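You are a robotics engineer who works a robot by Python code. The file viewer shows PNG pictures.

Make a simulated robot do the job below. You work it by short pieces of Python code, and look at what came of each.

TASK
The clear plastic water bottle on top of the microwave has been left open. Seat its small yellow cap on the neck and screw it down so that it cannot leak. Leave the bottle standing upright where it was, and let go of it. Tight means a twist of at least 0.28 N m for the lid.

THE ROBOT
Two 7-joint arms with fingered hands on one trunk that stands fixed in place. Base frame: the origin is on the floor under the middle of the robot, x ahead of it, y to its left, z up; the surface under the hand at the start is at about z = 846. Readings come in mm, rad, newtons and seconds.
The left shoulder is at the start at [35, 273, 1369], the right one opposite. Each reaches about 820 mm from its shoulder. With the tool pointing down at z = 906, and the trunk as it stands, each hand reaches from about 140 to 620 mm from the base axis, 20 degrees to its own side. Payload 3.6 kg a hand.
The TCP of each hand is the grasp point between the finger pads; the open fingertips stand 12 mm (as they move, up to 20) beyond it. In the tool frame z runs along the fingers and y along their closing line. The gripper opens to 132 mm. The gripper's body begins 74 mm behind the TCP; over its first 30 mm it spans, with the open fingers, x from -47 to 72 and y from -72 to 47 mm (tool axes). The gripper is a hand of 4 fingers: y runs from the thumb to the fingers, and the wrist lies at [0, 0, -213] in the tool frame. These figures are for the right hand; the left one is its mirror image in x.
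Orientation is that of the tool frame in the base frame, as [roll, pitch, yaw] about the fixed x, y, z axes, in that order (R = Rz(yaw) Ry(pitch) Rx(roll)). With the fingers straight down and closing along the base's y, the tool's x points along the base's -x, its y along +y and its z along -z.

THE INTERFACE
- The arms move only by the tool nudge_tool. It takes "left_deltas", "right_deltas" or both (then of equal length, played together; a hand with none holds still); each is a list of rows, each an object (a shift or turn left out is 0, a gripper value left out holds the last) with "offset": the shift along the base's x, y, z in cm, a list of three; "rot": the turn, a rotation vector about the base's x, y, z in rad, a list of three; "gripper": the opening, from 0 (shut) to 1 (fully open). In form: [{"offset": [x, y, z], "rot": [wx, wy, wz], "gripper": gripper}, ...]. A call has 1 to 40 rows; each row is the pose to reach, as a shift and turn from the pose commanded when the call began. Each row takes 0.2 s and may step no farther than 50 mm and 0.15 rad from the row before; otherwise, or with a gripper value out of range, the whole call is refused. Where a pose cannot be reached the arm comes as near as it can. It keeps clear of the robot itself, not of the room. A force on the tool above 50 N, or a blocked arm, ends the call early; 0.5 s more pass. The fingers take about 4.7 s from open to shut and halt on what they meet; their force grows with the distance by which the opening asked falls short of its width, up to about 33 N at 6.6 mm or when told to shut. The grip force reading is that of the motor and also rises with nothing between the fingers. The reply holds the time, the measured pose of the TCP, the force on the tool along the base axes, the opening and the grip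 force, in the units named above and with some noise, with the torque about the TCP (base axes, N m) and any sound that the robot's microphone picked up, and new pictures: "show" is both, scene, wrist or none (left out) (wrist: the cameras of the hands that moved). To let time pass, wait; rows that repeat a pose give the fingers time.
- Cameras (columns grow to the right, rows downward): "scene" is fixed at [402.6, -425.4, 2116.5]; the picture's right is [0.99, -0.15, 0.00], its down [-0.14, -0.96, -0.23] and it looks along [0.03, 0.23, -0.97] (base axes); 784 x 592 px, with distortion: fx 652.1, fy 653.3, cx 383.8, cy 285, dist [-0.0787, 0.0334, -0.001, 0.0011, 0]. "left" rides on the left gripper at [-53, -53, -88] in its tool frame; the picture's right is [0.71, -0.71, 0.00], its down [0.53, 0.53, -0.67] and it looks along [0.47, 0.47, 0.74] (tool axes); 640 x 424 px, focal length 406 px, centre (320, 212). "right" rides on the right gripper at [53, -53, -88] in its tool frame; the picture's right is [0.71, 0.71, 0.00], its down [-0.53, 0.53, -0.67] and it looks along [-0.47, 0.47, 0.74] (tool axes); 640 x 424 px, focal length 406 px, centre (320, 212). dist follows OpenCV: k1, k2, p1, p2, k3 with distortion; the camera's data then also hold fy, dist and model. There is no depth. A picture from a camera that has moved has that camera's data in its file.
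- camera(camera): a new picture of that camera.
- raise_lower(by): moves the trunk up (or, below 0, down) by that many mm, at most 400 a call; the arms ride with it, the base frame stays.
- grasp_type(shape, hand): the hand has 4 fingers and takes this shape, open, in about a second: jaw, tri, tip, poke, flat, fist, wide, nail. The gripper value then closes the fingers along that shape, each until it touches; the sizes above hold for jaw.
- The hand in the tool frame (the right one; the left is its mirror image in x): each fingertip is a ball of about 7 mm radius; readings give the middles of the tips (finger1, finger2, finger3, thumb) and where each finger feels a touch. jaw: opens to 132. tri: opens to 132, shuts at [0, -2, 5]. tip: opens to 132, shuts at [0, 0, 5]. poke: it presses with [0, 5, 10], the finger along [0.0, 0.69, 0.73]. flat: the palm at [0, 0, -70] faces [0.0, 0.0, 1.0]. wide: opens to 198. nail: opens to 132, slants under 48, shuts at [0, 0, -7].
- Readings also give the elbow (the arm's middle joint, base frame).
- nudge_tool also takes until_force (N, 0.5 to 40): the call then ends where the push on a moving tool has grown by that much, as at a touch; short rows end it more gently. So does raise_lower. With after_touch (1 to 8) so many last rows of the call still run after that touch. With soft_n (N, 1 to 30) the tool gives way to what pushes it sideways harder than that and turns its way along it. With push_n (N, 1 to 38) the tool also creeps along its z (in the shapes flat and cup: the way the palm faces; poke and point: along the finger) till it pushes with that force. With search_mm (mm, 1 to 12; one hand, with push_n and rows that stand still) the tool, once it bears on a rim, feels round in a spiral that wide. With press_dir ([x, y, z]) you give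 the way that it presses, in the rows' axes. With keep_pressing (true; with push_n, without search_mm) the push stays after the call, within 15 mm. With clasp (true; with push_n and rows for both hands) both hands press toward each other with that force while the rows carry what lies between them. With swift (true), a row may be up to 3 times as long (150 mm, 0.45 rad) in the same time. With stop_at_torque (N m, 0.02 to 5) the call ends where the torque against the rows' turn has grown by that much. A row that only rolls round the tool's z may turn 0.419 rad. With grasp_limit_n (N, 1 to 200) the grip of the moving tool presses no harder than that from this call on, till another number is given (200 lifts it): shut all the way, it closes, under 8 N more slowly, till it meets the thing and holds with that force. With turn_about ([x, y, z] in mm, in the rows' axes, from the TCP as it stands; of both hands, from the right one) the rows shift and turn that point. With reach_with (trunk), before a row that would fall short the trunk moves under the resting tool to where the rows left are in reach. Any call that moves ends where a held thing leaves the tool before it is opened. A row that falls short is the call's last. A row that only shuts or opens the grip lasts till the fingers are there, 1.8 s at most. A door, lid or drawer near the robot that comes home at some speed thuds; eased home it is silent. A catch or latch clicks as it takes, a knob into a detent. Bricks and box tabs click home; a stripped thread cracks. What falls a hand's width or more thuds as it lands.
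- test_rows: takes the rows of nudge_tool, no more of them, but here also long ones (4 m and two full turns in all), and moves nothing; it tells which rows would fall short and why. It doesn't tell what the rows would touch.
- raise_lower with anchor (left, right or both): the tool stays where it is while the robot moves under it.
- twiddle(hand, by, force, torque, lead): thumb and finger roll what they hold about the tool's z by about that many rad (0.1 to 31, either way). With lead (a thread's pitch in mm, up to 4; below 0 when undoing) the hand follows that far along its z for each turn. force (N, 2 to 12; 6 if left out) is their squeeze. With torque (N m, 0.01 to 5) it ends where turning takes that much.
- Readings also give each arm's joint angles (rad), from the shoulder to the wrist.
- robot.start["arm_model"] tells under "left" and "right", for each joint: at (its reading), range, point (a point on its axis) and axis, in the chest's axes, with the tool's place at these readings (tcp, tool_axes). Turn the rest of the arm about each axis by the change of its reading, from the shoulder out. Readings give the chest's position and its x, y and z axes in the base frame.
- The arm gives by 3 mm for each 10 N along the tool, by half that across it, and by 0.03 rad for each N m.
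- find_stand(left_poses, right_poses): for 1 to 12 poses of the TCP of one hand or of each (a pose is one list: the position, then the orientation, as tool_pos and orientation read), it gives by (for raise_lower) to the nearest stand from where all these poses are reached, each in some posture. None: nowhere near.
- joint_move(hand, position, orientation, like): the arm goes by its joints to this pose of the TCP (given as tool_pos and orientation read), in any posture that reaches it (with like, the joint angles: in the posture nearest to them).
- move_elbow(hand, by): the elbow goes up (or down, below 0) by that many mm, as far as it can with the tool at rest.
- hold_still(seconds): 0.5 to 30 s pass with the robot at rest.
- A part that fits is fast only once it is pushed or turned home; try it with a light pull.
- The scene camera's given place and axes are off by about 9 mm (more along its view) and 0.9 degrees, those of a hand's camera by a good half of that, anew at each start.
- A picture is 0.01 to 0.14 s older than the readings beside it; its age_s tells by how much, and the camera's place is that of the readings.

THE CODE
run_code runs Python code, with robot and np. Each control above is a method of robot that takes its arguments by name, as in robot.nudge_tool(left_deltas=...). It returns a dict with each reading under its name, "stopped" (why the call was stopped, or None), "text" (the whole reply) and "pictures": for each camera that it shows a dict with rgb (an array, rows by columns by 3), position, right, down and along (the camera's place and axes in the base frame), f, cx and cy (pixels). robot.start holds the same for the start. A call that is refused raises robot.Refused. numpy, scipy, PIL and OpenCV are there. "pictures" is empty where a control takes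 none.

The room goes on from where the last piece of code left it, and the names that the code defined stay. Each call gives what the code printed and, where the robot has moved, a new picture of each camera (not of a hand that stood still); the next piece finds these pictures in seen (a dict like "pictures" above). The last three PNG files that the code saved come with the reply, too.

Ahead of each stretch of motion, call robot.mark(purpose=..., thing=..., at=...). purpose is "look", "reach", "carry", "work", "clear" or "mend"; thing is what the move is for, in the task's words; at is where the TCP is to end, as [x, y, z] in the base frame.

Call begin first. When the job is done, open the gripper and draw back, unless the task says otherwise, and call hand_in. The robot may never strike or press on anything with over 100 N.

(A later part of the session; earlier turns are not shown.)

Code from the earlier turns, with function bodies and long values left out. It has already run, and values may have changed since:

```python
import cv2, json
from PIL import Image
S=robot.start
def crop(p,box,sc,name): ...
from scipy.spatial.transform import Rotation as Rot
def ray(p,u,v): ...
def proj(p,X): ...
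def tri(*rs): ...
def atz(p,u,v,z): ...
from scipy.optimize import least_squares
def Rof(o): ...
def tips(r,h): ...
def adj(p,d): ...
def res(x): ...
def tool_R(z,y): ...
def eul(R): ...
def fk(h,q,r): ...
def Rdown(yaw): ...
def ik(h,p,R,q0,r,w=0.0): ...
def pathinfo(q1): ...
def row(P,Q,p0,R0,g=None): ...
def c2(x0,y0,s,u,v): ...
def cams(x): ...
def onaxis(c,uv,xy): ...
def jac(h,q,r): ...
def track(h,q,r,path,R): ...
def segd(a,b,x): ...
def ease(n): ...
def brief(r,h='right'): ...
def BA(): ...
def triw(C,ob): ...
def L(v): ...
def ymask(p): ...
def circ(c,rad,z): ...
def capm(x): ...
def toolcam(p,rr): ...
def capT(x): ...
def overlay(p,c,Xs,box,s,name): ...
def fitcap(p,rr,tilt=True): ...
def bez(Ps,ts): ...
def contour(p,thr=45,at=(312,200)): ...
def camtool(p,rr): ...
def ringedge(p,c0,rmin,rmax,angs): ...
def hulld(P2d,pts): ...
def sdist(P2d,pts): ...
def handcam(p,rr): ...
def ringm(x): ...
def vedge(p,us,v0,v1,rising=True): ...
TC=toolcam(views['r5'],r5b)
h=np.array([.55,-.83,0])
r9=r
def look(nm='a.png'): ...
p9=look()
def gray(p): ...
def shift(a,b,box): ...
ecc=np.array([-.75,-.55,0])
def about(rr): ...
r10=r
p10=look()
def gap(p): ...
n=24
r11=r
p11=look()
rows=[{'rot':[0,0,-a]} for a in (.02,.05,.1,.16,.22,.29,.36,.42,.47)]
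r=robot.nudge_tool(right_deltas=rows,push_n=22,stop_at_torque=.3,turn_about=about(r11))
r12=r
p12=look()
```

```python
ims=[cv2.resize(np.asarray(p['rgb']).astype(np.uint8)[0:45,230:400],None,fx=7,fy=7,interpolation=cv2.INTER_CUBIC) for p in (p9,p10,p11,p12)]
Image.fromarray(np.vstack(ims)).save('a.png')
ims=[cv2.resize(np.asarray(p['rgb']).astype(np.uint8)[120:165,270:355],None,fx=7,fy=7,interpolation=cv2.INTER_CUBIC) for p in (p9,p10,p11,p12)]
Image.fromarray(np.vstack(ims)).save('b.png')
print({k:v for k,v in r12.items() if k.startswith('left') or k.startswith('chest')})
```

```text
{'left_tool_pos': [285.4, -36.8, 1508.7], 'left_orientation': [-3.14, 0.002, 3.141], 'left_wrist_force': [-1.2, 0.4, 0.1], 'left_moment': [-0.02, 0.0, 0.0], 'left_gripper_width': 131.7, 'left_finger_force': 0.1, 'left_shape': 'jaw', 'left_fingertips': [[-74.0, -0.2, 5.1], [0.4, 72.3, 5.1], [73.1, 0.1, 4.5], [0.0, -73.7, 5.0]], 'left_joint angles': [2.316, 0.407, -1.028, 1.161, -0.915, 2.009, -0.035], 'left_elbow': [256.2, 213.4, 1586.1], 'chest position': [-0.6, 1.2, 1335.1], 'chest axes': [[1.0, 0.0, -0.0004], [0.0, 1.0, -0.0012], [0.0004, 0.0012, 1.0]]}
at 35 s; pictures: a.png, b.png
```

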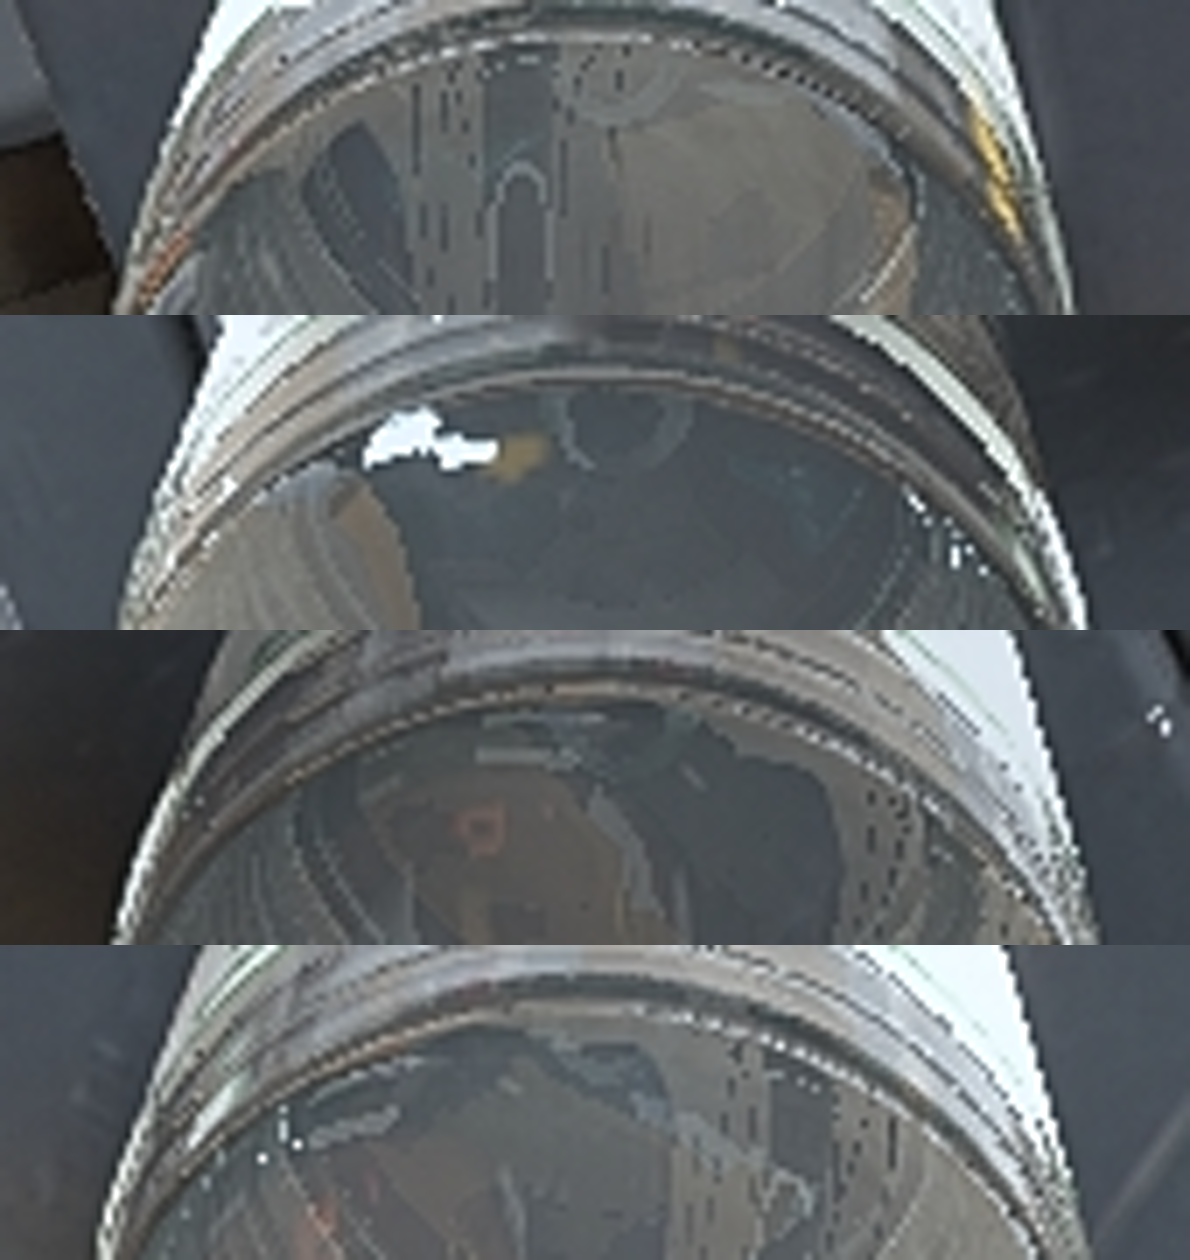

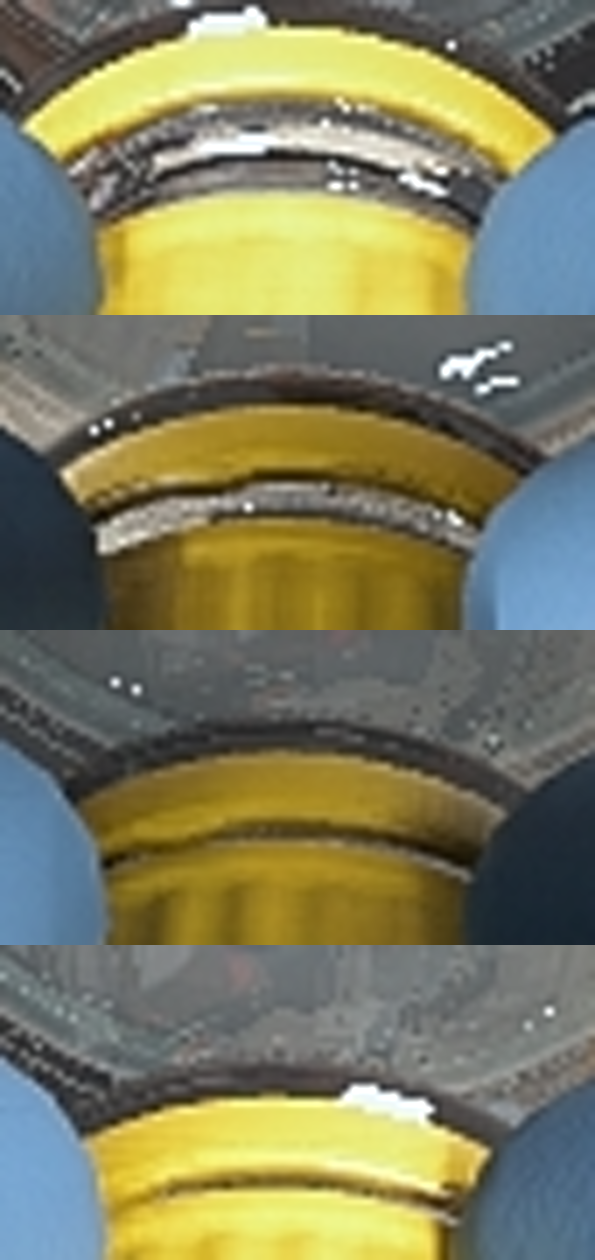

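```python
pl=np.array([288.2,-37.1,1509.3]);Rl0=Rof(S['left_orientation'])
B=np.array([427,-292,1230.])
for hd in (-55,-70):
  dz=np.array([np.cos(np.radians(hd)),np.sin(np.radians(hd)),0])
  for roll in (45,135,225,315):
    Rg=tool_R(dz,[0,0,1])@Rot.from_euler('z',roll,degrees=True).as_matrix()
    rv=Rot.from_matrix(Rg@Rl0.T).as_rotvec()
    pre=B-dz*85
    q=np.array(r12['left_joint angles'])
    for a in np.linspace(0,1,15): q=track('left',q,r12,[pl+a*(pre-pl)],Rot.from_rotvec(rv*a).as_matrix()@Rl0)
    q=track('left',q,r12,np.linspace(pre,B,4),Rg)
    t=robot.test_rows(left_deltas=[row(pre,Rg,pl,Rl0),row(B+dz*5,Rg,pl,Rl0)],right_deltas=[{'offset':[0,19,3.3],'rot':[0,0,3.1]}]*2)['text']
    print(hd,roll,'turn',np.linalg.norm(rv).round(2),'cam',(Rg@[-53,-53,0]).round(),q,fk('left',q,r12)[2][3].round(),'\n   ',t.split('\n')[0])
```

```text
-55 45 turn 3.02 cam [  0.   0. -75.] [ 1.829 -0.056 -1.821  1.418 -0.27  -0.921  1.552] [ 313.  128. 1383.] 
    every row is in reach
-55 135 turn 2.0 cam [61. 43. -0.] [ 1.136 -0.106 -1.181  1.415 -3.497  0.666  2.113] [ 292.  170. 1202.] 
    left hand would fall short: row 2 (row 2: the arm would meet the robot's body; short by 21.0 mm and 0.0 rad; another posture of the arm reaches the last pose; with reach_with the robot looks for a place from which the rows are in reach)
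-55 225 turn 1.58 cam [ 0. -0. 75.] [ 1.508 -0.023 -1.524  1.421 -3.492  0.813  1.115] [ 325.  162. 1301.] 
    left hand would fall short: row 1, 2 (row 1: joint 5 at its end (1 is at the shoulder); short by 63.0 mm and 0.297 rad; another posture of the arm reaches the last pose; with reach_with the robot looks for a place from which the rows are in reach)
-55 315 turn 2.2 cam [-61. -43.   0.] [ 1.919 -0.083 -1.903  1.416 -3.378  0.946  0.102] [ 303.  115. 1403.] 
    left hand would fall short: row 1, 2 (row 1: the arm would meet the robot's body; short by 57.0 mm and 0.367 rad; another posture of the arm reaches the last pose; with reach_with the robot looks for a place from which the rows are in reach)
-70 45 turn 2.84 cam [  0.   0. -75.] [ 1.528  0.063 -1.559  1.367 -0.665 -0.475  1.451] [ 335.  185. 1313.] 
    every row is in reach
-70 135 turn 1.86 cam [70. 26. -0.] [ 1.046 -0.081 -1.023  1.358 -2.957  0.293  1.467] [ 286.  185. 1183.] 
    every row is in reach
-70 225 turn 1.62 cam [-0.  0. 75.] [ 1.186 -0.009 -1.182  1.363 -3.335  0.295  0.489] [ 309.  194. 1219.] 
    every row is in reach
-70 315 turn 2.36 cam [-70. -26.   0.] [ 1.535  0.063 -1.568  1.368 -3.809  0.48  -0.106] [ 335.  184. 1315.] 
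    left hand would fall short: row 1, 2 (row 1: joint 5 at its end (1 is at the shoulder); short by 79.0 mm and 0.541 rad; another posture of the arm reaches the last pose; with reach_with the robot looks for a place from which the rows are in reach)
at 35 s; pictures: scene
```

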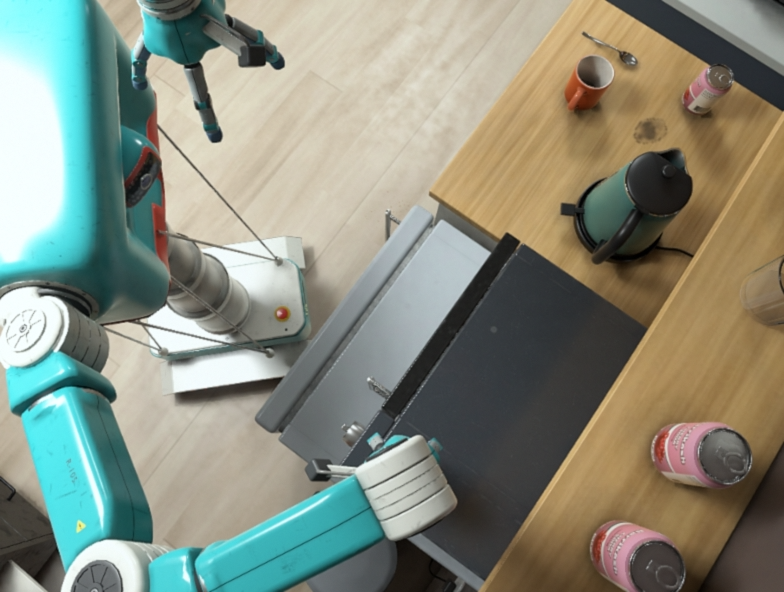

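```python
robot.mark(purpose='carry',thing='water bottle',at=[427,-292,1358])
r=robot.nudge_tool(right_deltas=[{'offset':[0,0,z/10]} for z in (3,6.5,9.5,12,14)]);brief(r);r13=r
p13=look()
```

```text
stopped: None
t: 36.7
right_tool_pos: [427.6, -482.4, 1333.3]
right_orientation: [-3.14, 0.0, 2.104]
right_wrist_force: [0.0, 0.8, 2.7]
right_moment: [-0.01, 0.01, -0.01]
right_gripper_width: 37.9
right_finger_force: 20.0
right_shape: jaw
right_fingertips: [[19.2, -0.7, 2.1], [0.3, 19.2, 2.1], [-20.3, 0.1, 1.7], [-0.7, -20.4, 2.5]]
right_touch: [[14.6, 0.1, 2.1], [-0.2, 14.8, 2.2], [-16.2, 0.4, 2.0], [-0.1, -15.6, 2.3]]
right_joint angles: [1.796, 1.58, -1.482, 1.513, -1.223, 1.794, 2.93]
right_elbow: [153.9, -542.8, 1474.9]
right joints allow a turn about the tool's z of: [0.0, -5.934]
trunk travel left (down, up): [-613.0, 62.0]
chest position: [-0.0, -0.1, 1336.4]
at 37 s; pictures: scene, a.png
```

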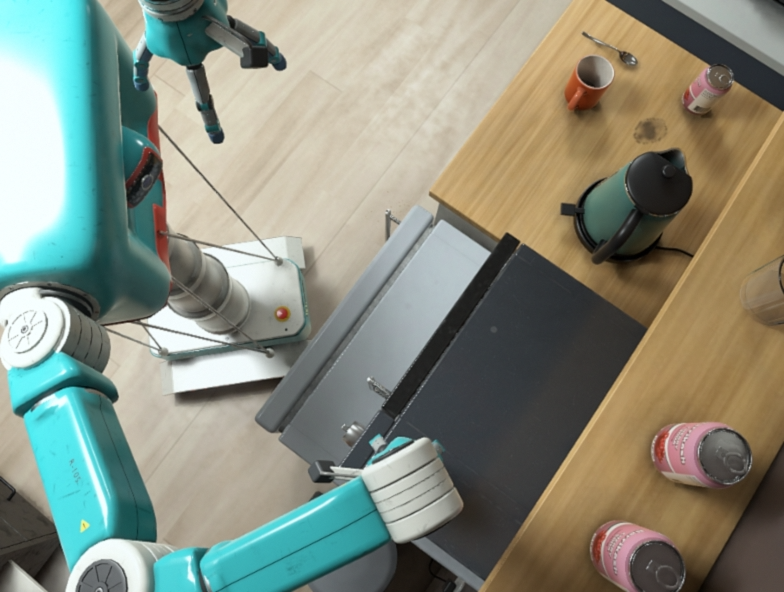

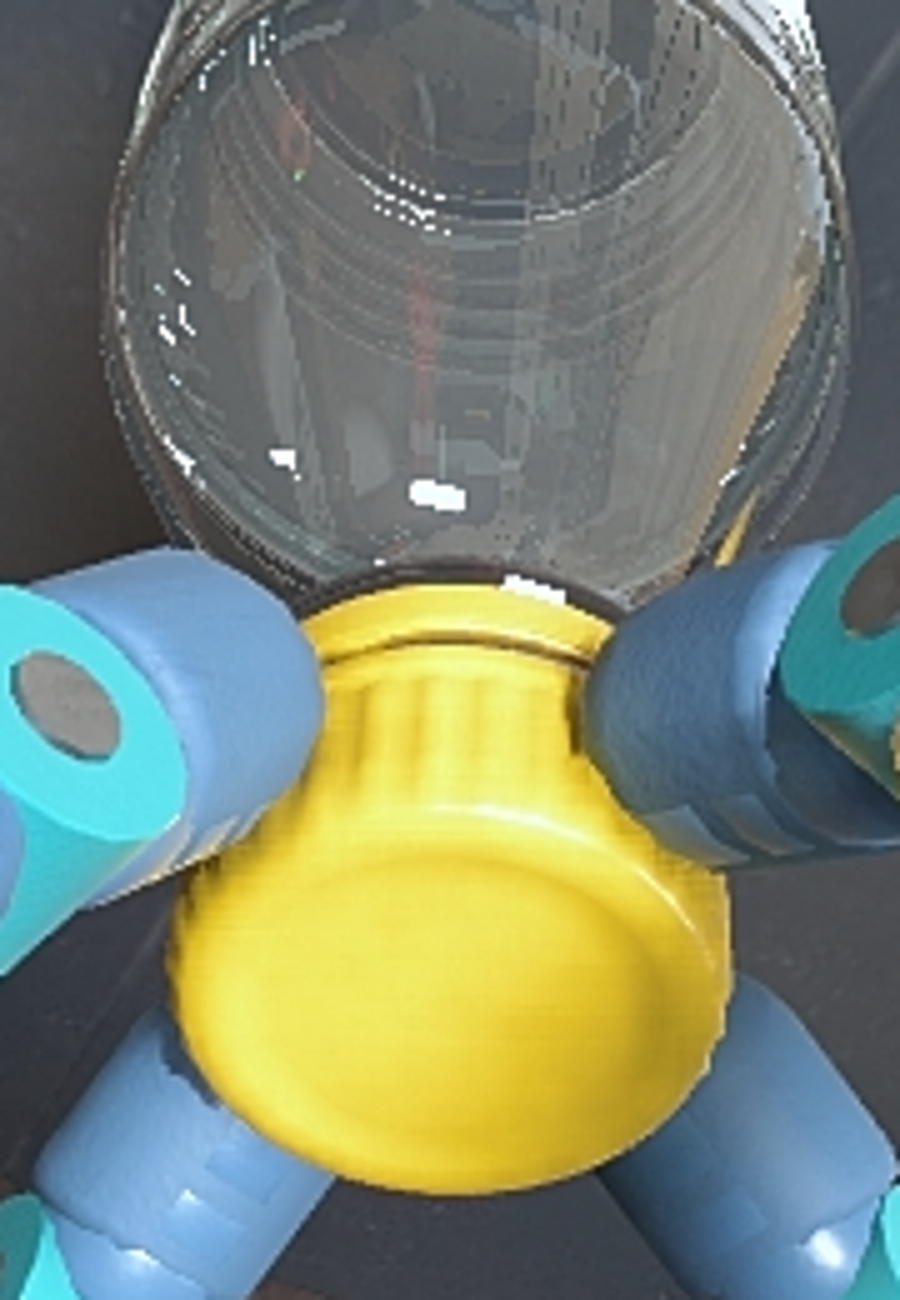

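```python
r=robot.nudge_tool(right_deltas=[{'offset':[0,0,z/10]} for z in (2.5,5,7.5,9)]);brief(r);r14=r
p14=look()
```

```text
stopped: None
t: 38.0
right_tool_pos: [427.7, -482.8, 1339.5]
right_orientation: [-3.14, 0.0, 2.104]
right_wrist_force: [-0.2, 0.2, -3.9]
right_moment: [0.01, -0.01, -0.02]
right_gripper_width: 37.7
right_finger_force: 19.9
right_shape: jaw
right_fingertips: [[19.2, -0.7, 2.1], [0.3, 19.2, 2.1], [-20.3, 0.1, 1.7], [-0.7, -20.4, 2.5]]
right_touch: [[15.1, -1.0, 1.5], [-0.2, 15.0, 2.2], [-16.0, 0.5, 2.5], [-0.1, -15.4, 2.5]]
right_joint angles: [1.806, 1.574, -1.475, 1.497, -1.223, 1.813, 2.929]
right_elbow: [154.1, -544.2, 1473.8]
right joints allow a turn about the tool's z of: [0.0, -5.934]
trunk travel left (down, up): [-613.0, 62.0]
chest position: [2.7, -0.7, 1336.2]
at 38 s; pictures: scene, right, a.png
```

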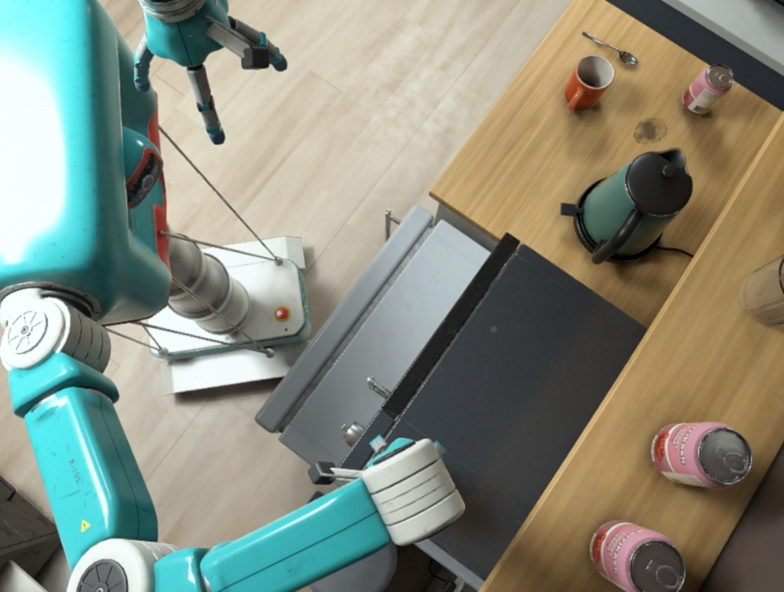

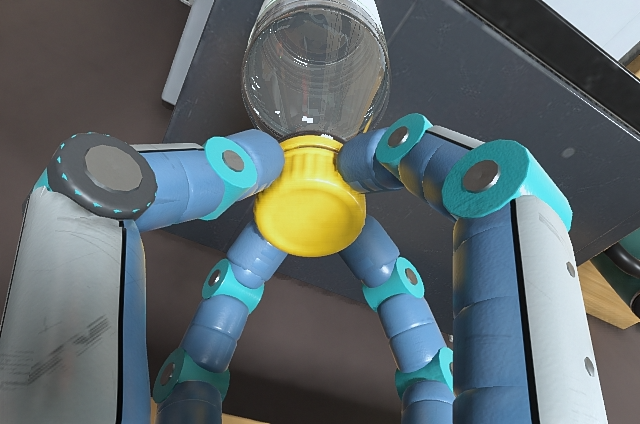

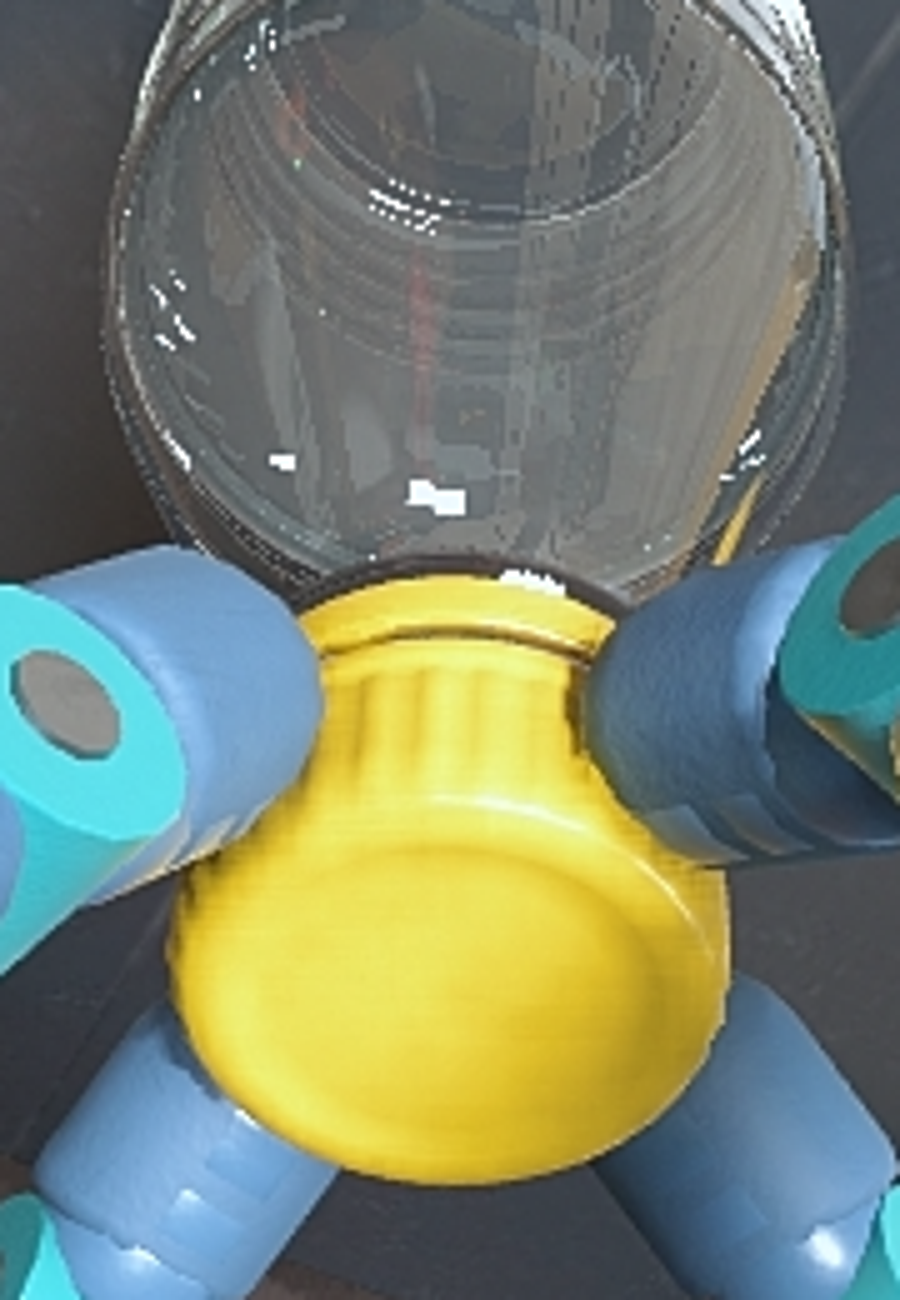

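```python
def trap(n,k=3):
    v=np.minimum(1,np.minimum(np.arange(1,n+1),np.arange(n,0,-1))/(k+1));return np.cumsum(v)/v.sum()
hd=-70;dz=np.array([np.cos(np.radians(hd)),np.sin(np.radians(hd)),0])
Rg=tool_R(dz,[0,0,1])@Rot.from_euler('z',225,degrees=True).as_matrix();rv=Rot.from_matrix(Rg@Rl0.T).as_rotvec()
B=np.array([428,-292,1227.]);pre=B-dz*80
n=22;a=trap(n)
RR=[{'offset':[0,19*float(e),2.0*float(min(1,(i+1)/4))],'rot':[0,0,2.7*float(t)]} for i,(t,e) in enumerate(zip(a,ease(n)))]
LR=[{'offset':L((pre-pl)*t/10),'rot':L(rv*t)} for t in a]
ex=[{'offset':L((B+dz*s-pl)/10),'rot':L(rv)} for s in (-40,-10,10)]
t=robot.test_rows(left_deltas=LR+ex,right_deltas=RR+[RR[-1]]*3)['text'];print(t)
assert 'every row' in t
robot.mark(purpose='carry',thing='water bottle',at=[428,-292,1360])
r=robot.nudge_tool(left_deltas=LR,right_deltas=RR);brief(r,'both');r15=r
```

```text
every row is in reach
left fingertips at the last pose, as now bent (base frame): [[480.0, -289.0, 1280.0], [480.0, -289.0, 1177.0], [383.0, -324.0, 1177.0], [383.0, -324.0, 1280.0]]
right fingertips at the last pose, as now bent (base frame): [[429.0, -311.0, 1360.0], [409.0, -294.0, 1360.0], [426.0, -272.0, 1360.0], [447.0, -291.0, 1359.0]]
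stopped: None
t: 44.2
left_tool_pos: [399.3, -217.5, 1229.0]
left_orientation: [-1.575, 0.784, -2.794]
left_wrist_force: [-0.4, -0.1, 0.8]
left_moment: [0.02, 0.0, 0.01]
left_gripper_width: 131.7
left_finger_force: 0.1
left_shape: jaw
left_fingertips: [[-74.0, -0.2, 5.1], [0.4, 72.3, 5.1], [73.1, 0.1, 4.5], [0.0, -73.7, 5.0]]
left_joint angles: [0.843, 0.089, -0.974, 1.745, -2.848, 0.454, -0.3]
left_elbow: [270.0, 247.7, 1138.2]
right_tool_pos: [428.1, -291.6, 1362.6]
right_orientation: [-3.141, -0.003, -1.485]
right_wrist_force: [-0.2, -0.3, -5.1]
right_moment: [0.01, 0.03, 0.02]
right_gripper_width: 36.1
right_finger_force: 20.2
right_shape: jaw
right_fingertips: [[19.2, -0.7, 2.1], [0.3, 19.2, 2.1], [-19.7, 0.3, 2.6], [-0.7, -20.4, 2.5]]
right_touch: [[14.6, -0.5, 1.9], [-0.8, 15.1, 1.6], [-16.1, 0.3, 3.1], [0.2, -16.1, 2.9]]
right_joint angles: [1.785, 1.255, -1.199, 1.689, -1.15, 1.864, 0.813]
right_elbow: [235.1, -488.1, 1478.6]
left joints allow a turn about the tool's z of: [2.618, -0.873]
right joints allow a turn about the tool's z of: [2.269, -3.84]
trunk travel left (down, up): [-613.0, 62.0]
chest position: [2.7, -0.5, 1335.9]
at 44 s; pictures: scene, right, left
```

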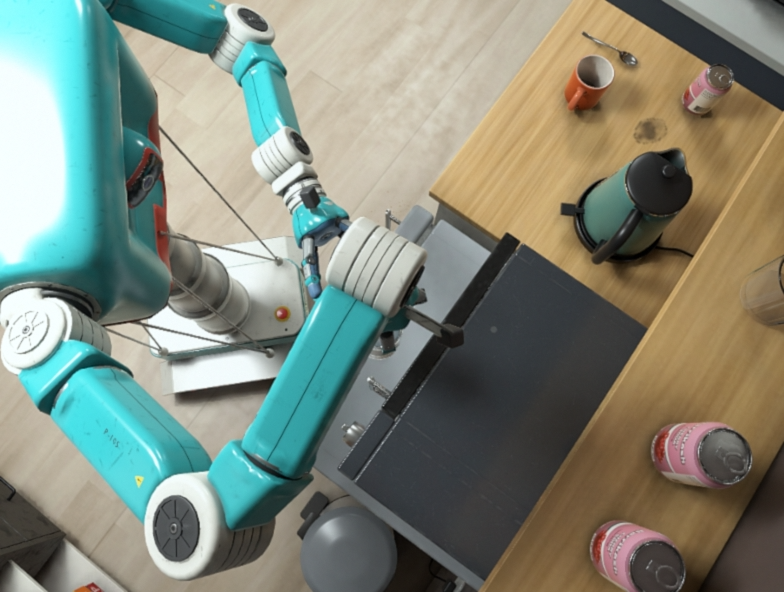

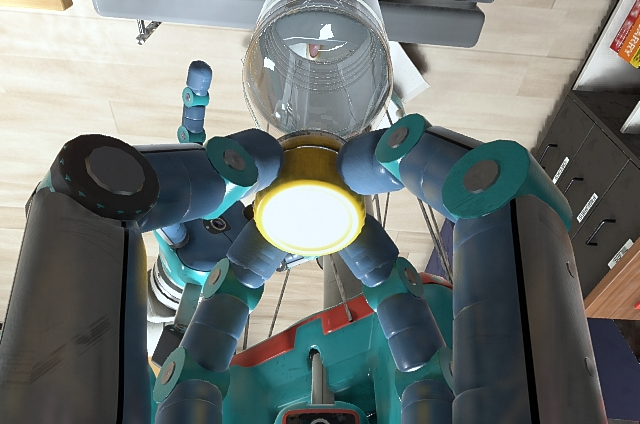

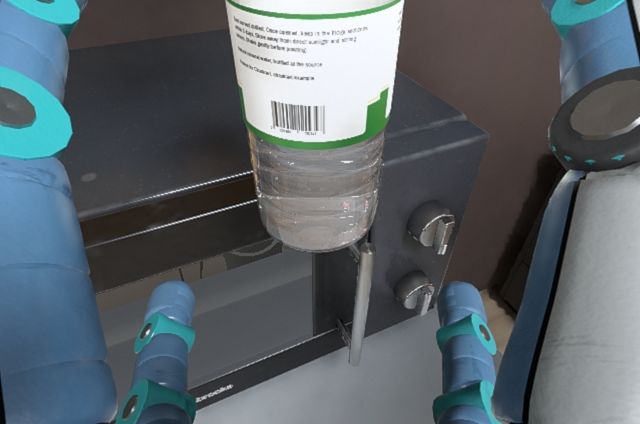

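```python
P15=dict(seen)
robot.mark(purpose='reach',thing='water bottle',at=[428,-291,1229])
lat=np.array([.94,.342,0]);d=dz*77+lat*1.0
rows=[{'offset':L(d*a/10),'gripper':float(1-.12*a**3)} for a in ease(7)]
r=robot.nudge_tool(left_deltas=rows);print(r['stopped'],r['left_wrist_force'],r['right_wrist_force'],r['right_moment'])
assert r['stopped'] is None and np.linalg.norm(r['left_wrist_force'])<3
r=robot.nudge_tool(left_deltas=[{'offset':L(dz*.05),'gripper':.8},{'offset':L(dz*.15),'gripper':0}],grasp_limit_n=14);brief(r,'both');r16=r
```

```text
None [0.4, 0.5, -1.1] [0.3, 0.3, -4.6] [-0.01, 0.01, -0.03]
stopped: None
t: 49.6
left_tool_pos: [426.7, -291.0, 1230.0]
left_orientation: [-1.577, 0.788, -2.796]
left_wrist_force: [-0.6, -0.3, -0.1]
left_moment: [0.01, -0.06, 0.02]
left_gripper_width: 87.1
left_finger_force: 14.3
left_shape: jaw
left_fingertips: [[-49.7, -0.3, 5.8], [-0.5, 48.6, 5.6], [50.4, 0.0, 5.5], [0.0, -49.1, 4.3]]
left_touch: [[-46.4, -1.9, 6.4], [2.9, 45.6, 6.6], [46.7, 2.4, 6.6], [-2.7, -46.1, 2.9]]
left_joint angles: [0.93, -0.148, -0.901, 1.377, -2.717, 0.351, -0.524]
left_elbow: [266.5, 174.1, 1158.2]
right_tool_pos: [428.3, -291.8, 1362.4]
right_orientation: [-3.141, -0.003, -1.485]
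right_wrist_force: [1.2, 0.0, -4.3]
right_moment: [0.01, -0.05, -0.01]
right_gripper_width: 36.1
right_finger_force: 20.1
right_shape: jaw
right_fingertips: [[19.2, -0.7, 2.1], [0.3, 19.2, 2.1], [-19.7, 0.3, 2.6], [-0.7, -20.4, 2.5]]
right_touch: [[14.7, -0.3, 2.4], [-0.7, 15.2, 1.9], [-15.4, 0.0, 3.5], [0.4, -15.6, 2.8]]
right_joint angles: [1.784, 1.255, -1.199, 1.689, -1.152, 1.864, 0.813]
right_elbow: [235.1, -488.1, 1478.6]
left joints allow a turn about the tool's z of: [2.793, 0.0]
trunk travel left (down, up): [-613.0, 62.0]
chest position: [2.7, -0.7, 1336.5]
at 50 s; pictures: scene, left
```

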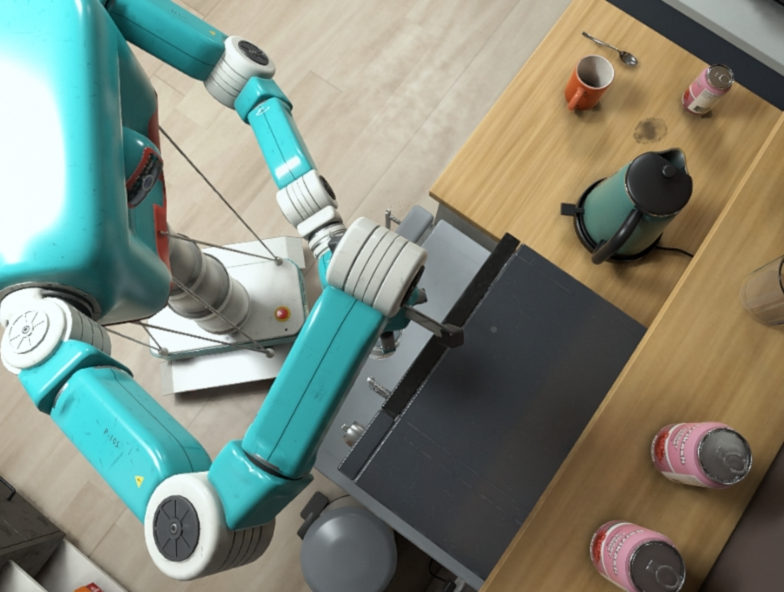

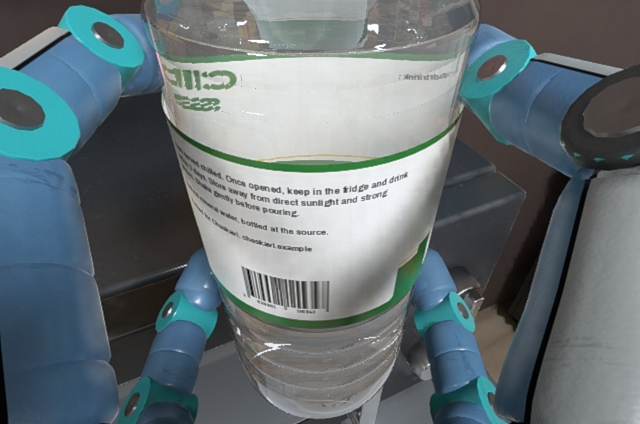

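```python
P16=dict(seen)
robot.mark(purpose='work',thing='small yellow cap',at=[428,-292,1362])
rows=[{'offset':[0,0,-.003*(i+1)],'rot':[0,0,-.06*(i+1)]} for i in range(22)]
r=robot.nudge_tool(right_deltas=rows,stop_at_torque=.38,turn_about=about(r16));brief(r,'both');r17=r
```

```text
stopped: stopped in row 7 (right hand): the torque grew by the amount asked; the commanded pose is now the measured one
t: 52.3
left_tool_pos: [426.2, -290.6, 1229.7]
left_orientation: [-1.571, 0.789, -2.813]
left_wrist_force: [-0.1, 0.0, 0.7]
left_moment: [0.0, -0.09, -0.33]
left_gripper_width: 86.2
left_finger_force: 14.2
left_shape: jaw
left_fingertips: [[-49.7, -0.3, 5.8], [-0.5, 48.6, 5.6], [50.4, 0.0, 5.5], [-0.7, -48.4, 5.1]]
left_touch: [[-47.0, -2.6, 6.9], [3.5, 47.1, 6.1], [47.1, 3.6, 5.7], [-2.9, -45.9, 3.5]]
left_joint angles: [0.955, -0.126, -0.923, 1.37, -2.676, 0.321, -0.525]
left_elbow: [269.5, 178.8, 1162.7]
right_tool_pos: [426.0, -292.2, 1360.9]
right_orientation: [3.138, 0.0, -1.823]
right_wrist_force: [0.9, -0.2, -4.2]
right_moment: [0.01, -0.04, 0.31]
right_gripper_width: 36.1
right_finger_force: 20.4
right_shape: jaw
right_fingertips: [[18.0, -0.6, 2.1], [0.3, 19.2, 2.1], [-19.7, 0.3, 2.6], [-0.7, -20.4, 2.5]]
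right_touch: [[14.1, -0.1, 1.7], [-0.8, 15.4, 1.5], [-16.8, 0.2, 3.1], [-1.0, -16.1, 3.3]]
right_joint angles: [1.803, 1.262, -1.229, 1.691, -1.136, 1.852, 1.145]
right_elbow: [232.7, -487.6, 1488.0]
right joints allow a turn about the tool's z of: [1.92, -4.189]
trunk travel left (down, up): [-614.0, 62.0]
chest position: [2.9, -0.6, 1336.5]
stopped in row 7 (right hand): the torque grew by the amount asked; the commanded pose is now the measured one
at 52 s; pictures: scene, right
```

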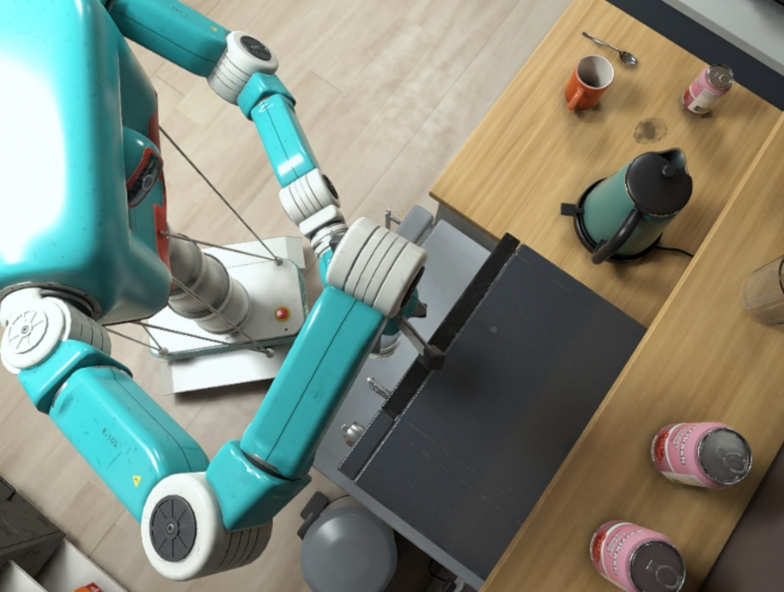

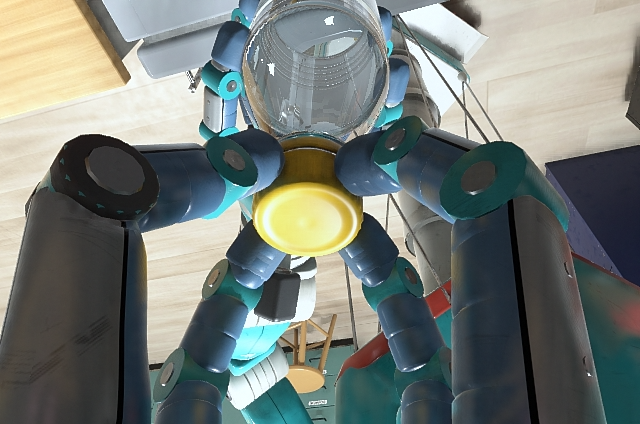

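```python
pl17=robot.camera(camera='left')['pictures']['left'];p17=seen['right']
ims=[cv2.resize(np.asarray(p['rgb']).astype(np.uint8)[150:340,170:470],None,fx=3,fy=3,interpolation=cv2.INTER_CUBIC) for p in (P16['left'],pl17)]
Image.fromarray(np.vstack(ims)).save('a.png')
m=cv2.matchTemplate(gray(pl17),gray(P16['left'])[175:240,280:340],cv2.TM_CCOEFF_NORMED);print(np.array(cv2.minMaxLoc(m)[3])-[280,175])
ims=[cv2.resize((255*(np.asarray(p['rgb'])/255.)**.6).astype(np.uint8)[115:190,260:360],None,fx=8,fy=8,interpolation=cv2.INTER_CUBIC) for p in (P15['right'],p17)]
Image.fromarray(np.vstack(ims)).save('b.png')
```

```text
[-6  0]
at 52 s; pictures: a.png, b.png
```

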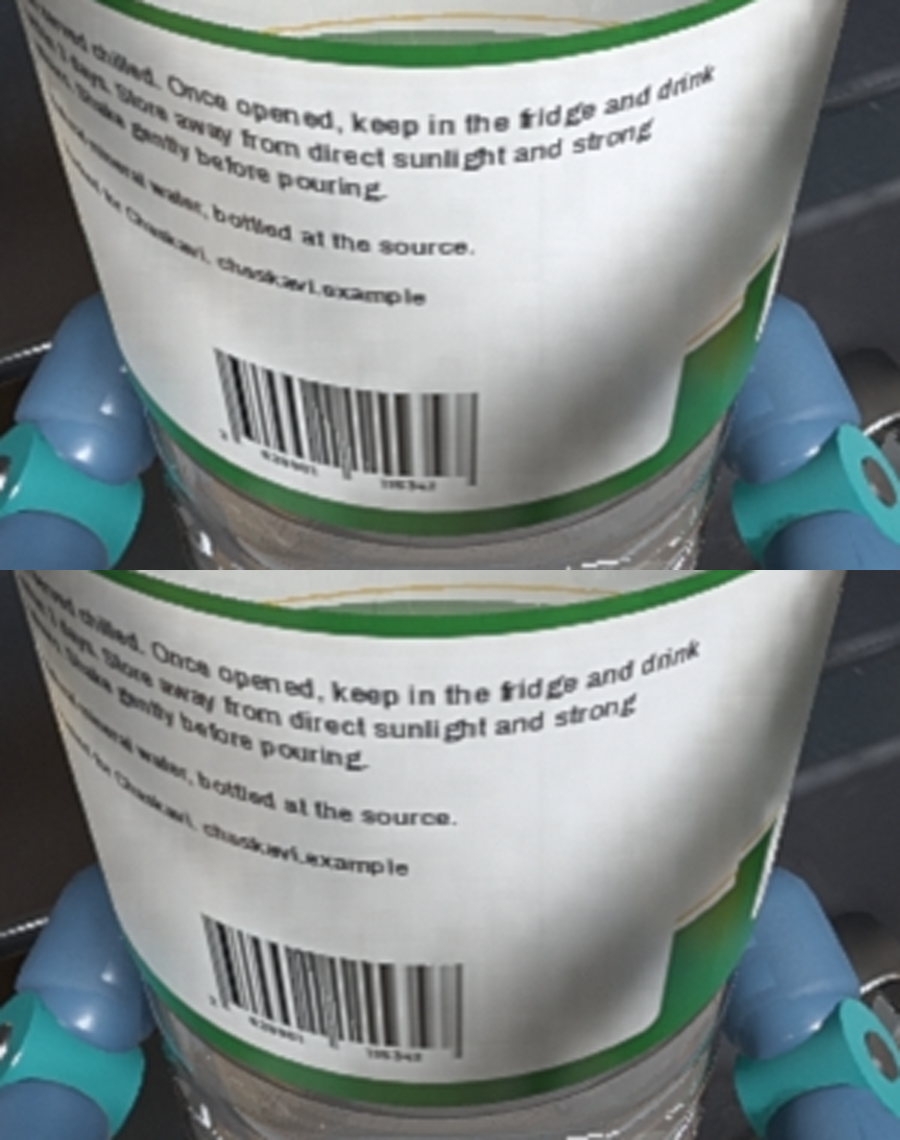

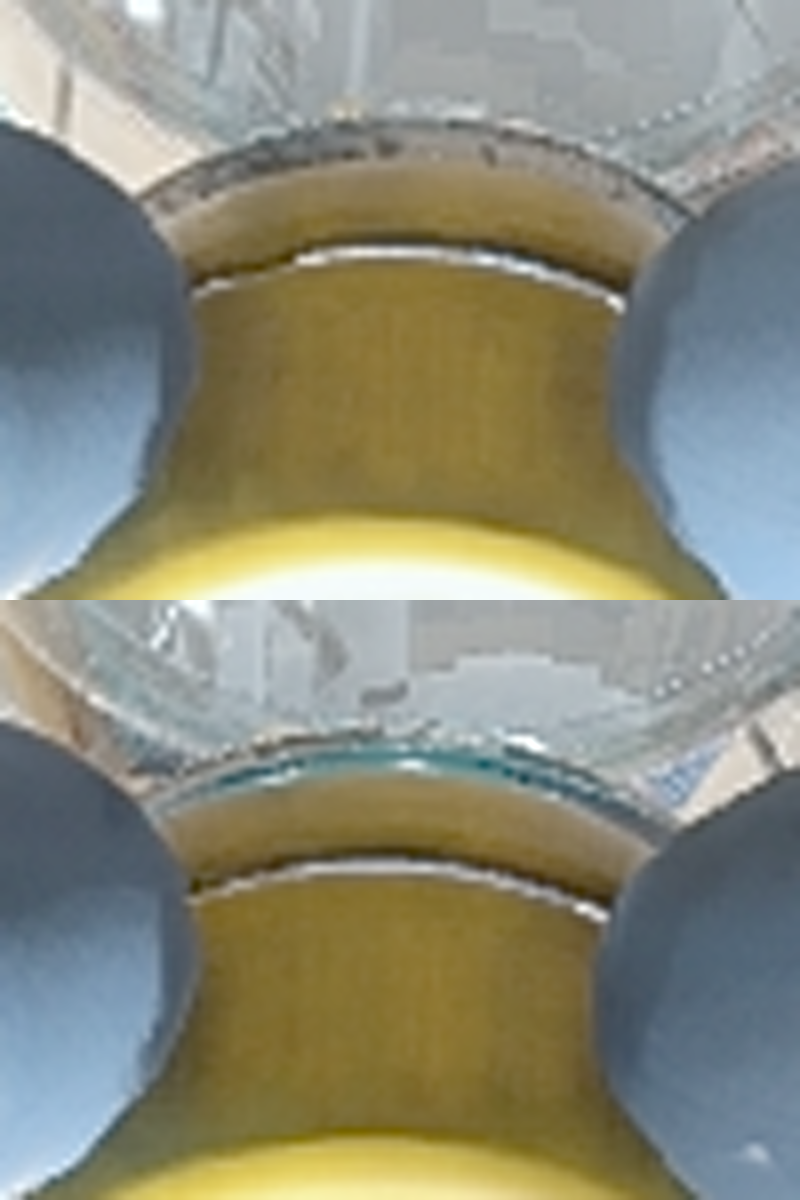

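```python
rows=[{'rot':[0,0,-.035*(i+1)]} for i in range(14)]
r=robot.nudge_tool(right_deltas=rows,stop_at_torque=.12,turn_about=about(r17));brief(r,'both');r18=r
```

```text
stopped: stopped in row 4 (right hand): the torque grew by the amount asked; the commanded pose is now the measured one
t: 53.7
left_tool_pos: [425.4, -290.5, 1230.0]
left_orientation: [-1.574, 0.786, -2.828]
left_wrist_force: [0.0, 1.3, 0.3]
left_moment: [0.01, 0.05, -0.39]
left_gripper_width: 86.2
left_finger_force: 14.2
left_shape: jaw
left_fingertips: [[-49.7, -0.3, 5.8], [-0.5, 48.6, 5.6], [50.4, 0.0, 5.5], [-0.7, -48.4, 5.1]]
left_touch: [[-47.0, -3.4, 6.7], [3.0, 46.1, 5.8], [47.4, 2.8, 5.5], [-2.3, -45.4, 3.6]]
left_joint angles: [0.974, -0.113, -0.935, 1.367, -2.644, 0.307, -0.524]
left_elbow: [273.6, 183.0, 1169.1]
right_tool_pos: [427.6, -293.1, 1362.8]
right_orientation: [3.134, 0.0, -1.922]
right_wrist_force: [-0.4, -0.5, -5.6]
right_moment: [-0.01, -0.05, 0.38]
right_gripper_width: 36.0
right_finger_force: 20.3
right_shape: jaw
right_fingertips: [[18.0, -0.6, 2.1], [0.3, 19.2, 2.1], [-19.7, 0.3, 2.6], [-0.7, -20.4, 2.5]]
right_touch: [[14.8, 0.2, 1.8], [0.0, 15.2, 1.7], [-17.1, -0.2, 2.7], [-1.7, -15.5, 2.3]]
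right_joint angles: [1.808, 1.26, -1.237, 1.684, -1.133, 1.85, 1.237]
right_elbow: [232.7, -487.6, 1488.0]
right joints allow a turn about the tool's z of: [1.745, -4.189]
trunk travel left (down, up): [-614.0, 62.0]
chest position: [2.9, -0.7, 1336.5]
stopped in row 4 (right hand): the torque grew by the amount asked; the commanded pose is now the measured one
at 54 s; pictures: scene, right
```

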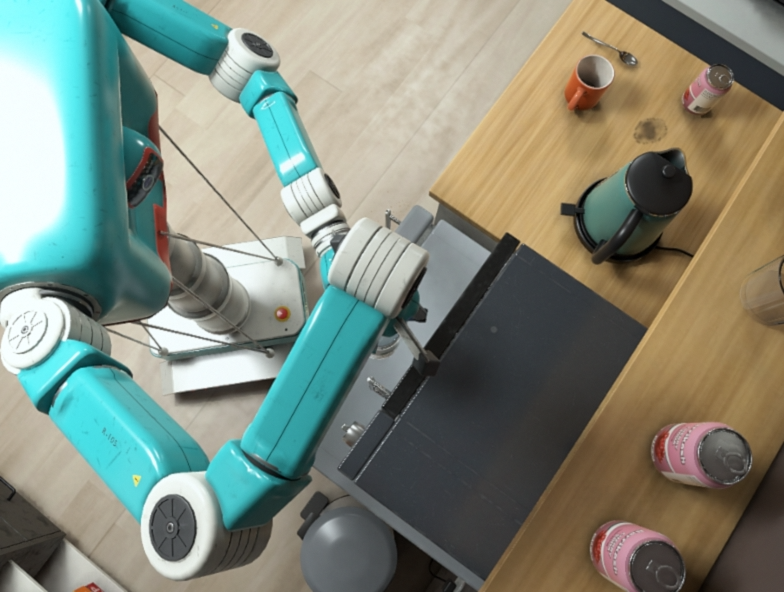

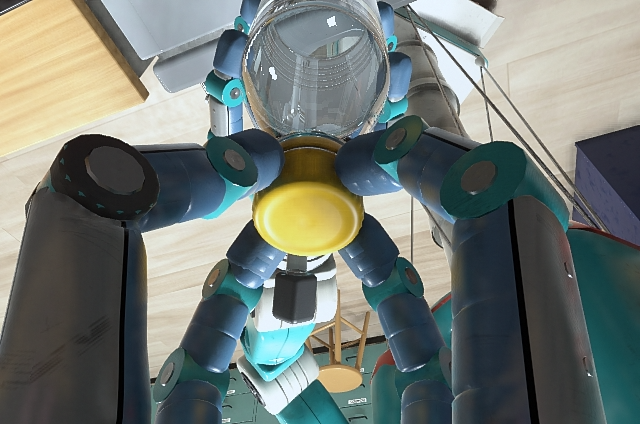

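```python
robot.mark(purpose='clear',thing='water bottle',at=L(np.array([426,-291,1230])-dz*85))
r=robot.nudge_tool(left_deltas=[{'gripper':.95}]);print(r['stopped'],r['left_gripper_width'],r['right_wrist_force'],r['right_moment'],r['right_tool_pos'],r['right_orientation'],r.get('left_touch'))
assert r['left_gripper_width']>115 and r['right_wrist_force'][2]<-3
cur=(np.array(r['right_tool_pos'])+np.array(r18['right_tool_pos']))/2
d=np.array([426.4,-482.7,1342])-cur
Rn=Rof(r['right_orientation']);lev=np.cross(Rn[:,2],[0,0,-1.])
n=16;e=np.r_[0,ease(n-1)];ez=np.r_[np.zeros(n-6),ease(6)];el=np.r_[ease(7),np.ones(n-7)]
RR=[{'offset':L(d*[e[i],e[i],ez[i]]/10),'rot':L(lev*e[i])} for i in range(n)]
LR=[{'offset':L(-dz*8.5*el[i])} for i in range(n)]
t=robot.test_rows(left_deltas=LR,right_deltas=RR)['text'];print(t);assert 'every row' in t
robot.mark(purpose='carry',thing='water bottle',at=[426,-483,1335])
r=robot.nudge_tool(left_deltas=LR,right_deltas=RR);brief(r,'both');r19=r
```

```text
None 124.5 [-0.4, -0.5, -3.7] [0.0, 0.01, 0.0] [425.1, -291.3, 1362.5] [3.134, 0.0, -1.923] None
every row is in reach
left fingertips at the last pose, as now bent (base frame): [[445.0, -200.0, 1278.0], [445.0, -200.0, 1181.0], [352.0, -231.0, 1180.0], [351.0, -231.0, 1279.0]]
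right fingertips at the last pose, as now bent (base frame): [[421.0, -500.0, 1339.0], [409.0, -476.0, 1339.0], [434.0, -464.0, 1338.0], [446.0, -490.0, 1338.0]]
stopped: None
t: 59.3
left_tool_pos: [398.6, -210.7, 1228.8]
left_orientation: [-1.571, 0.785, -2.818]
left_wrist_force: [0.5, -0.2, -0.1]
left_moment: [-0.02, 0.0, -0.01]
left_gripper_width: 124.5
left_finger_force: 0.0
left_shape: jaw
left_fingertips: [[-69.0, 0.1, 5.4], [0.2, 68.8, 5.5], [68.7, 0.1, 5.0], [0.0, -69.4, 5.2]]
left_joint angles: [0.756, 0.051, -0.89, 1.759, -2.648, 0.485, -0.592]
left_elbow: [252.8, 249.4, 1120.7]
right_tool_pos: [426.6, -482.5, 1340.8]
right_orientation: [3.139, 0.003, -1.923]
right_wrist_force: [0.8, 0.7, -4.8]
right_moment: [0.01, -0.04, 0.05]
right_gripper_width: 36.1
right_finger_force: 19.9
right_shape: jaw
right_fingertips: [[18.8, -0.2, 3.2], [0.3, 19.2, 2.1], [-20.5, -0.1, 1.9], [-0.7, -20.4, 2.5]]
right_touch: [[14.5, 0.5, 3.3], [-0.7, 14.6, 2.3], [-16.1, 0.3, 1.8], [1.1, -16.1, 3.2]]
right_joint angles: [1.63, 1.566, -1.229, 1.497, -1.272, 1.881, 0.695]
right_elbow: [159.4, -551.0, 1459.1]
left joints allow a turn about the tool's z of: [2.793, -0.698]
right joints allow a turn about the tool's z of: [2.269, -3.665]
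trunk travel left (down, up): [-614.0, 62.0]
chest position: [2.6, -0.7, 1336.5]
at 59 s; pictures: scene, right, left
```

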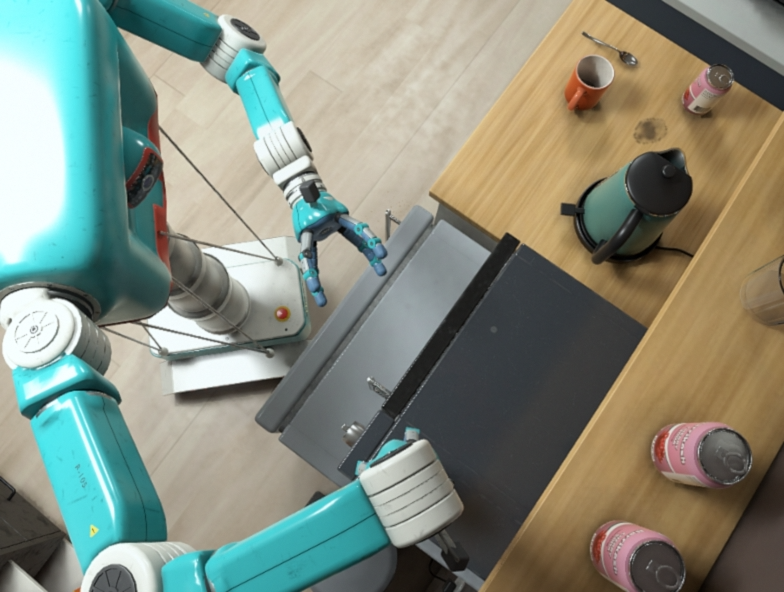

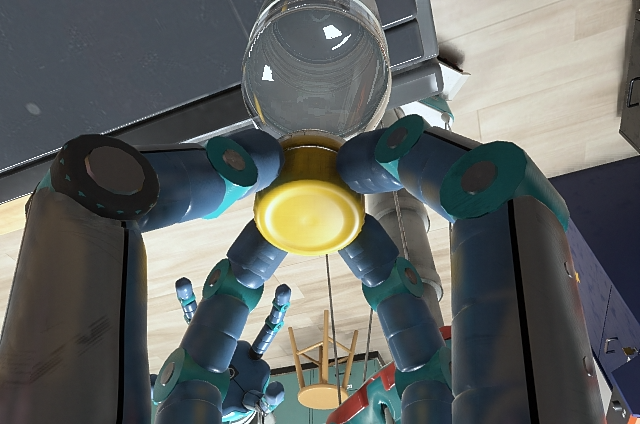

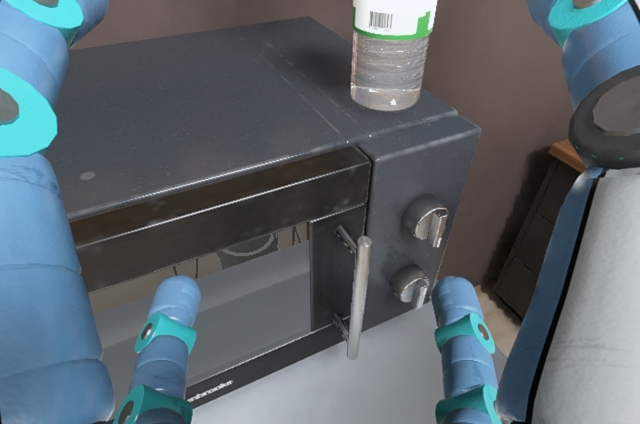

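```python
r=robot.nudge_tool(right_deltas=[{'offset':[0,0,-z/10]} for z in (1.5,3,4.2,5.3,6.3,7.3,8.3,9.3,10.3,11.3,12.3)],until_force=4.5);brief(r);r20=r
```

```text
stopped: stopped in row 10 (right hand): the force on the tool changed by as much as was asked; the commanded pose now lies on the row's line, as far along as the tool got
t: 62.2
right_tool_pos: [426.0, -481.9, 1334.3]
right_orientation: [3.139, 0.003, -1.923]
right_wrist_force: [-0.8, -0.1, -3.3]
right_moment: [-0.03, 0.01, -0.01]
right_gripper_width: 36.1
right_finger_force: 20.0
right_shape: jaw
right_fingertips: [[18.5, 0.0, 1.7], [0.3, 19.2, 2.1], [-20.5, 0.2, 2.6], [-0.7, -20.4, 2.5]]
right_touch: [[14.4, 0.2, 2.1], [-1.1, 15.1, 1.9], [-15.2, -0.2, 1.7], [0.3, -16.6, 3.0]]
right_joint angles: [1.614, 1.569, -1.23, 1.513, -1.274, 1.862, 0.698]
right_elbow: [161.1, -546.9, 1457.6]
right joints allow a turn about the tool's z of: [2.269, -3.665]
trunk travel left (down, up): [-614.0, 62.0]
chest position: [2.3, -0.6, 1336.5]
stopped in row 10 (right hand): the force on the tool changed by as much as was asked; the commanded pose now lies on the row's line, as far along as the tool got
at 62 s; pictures: scene, right
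```

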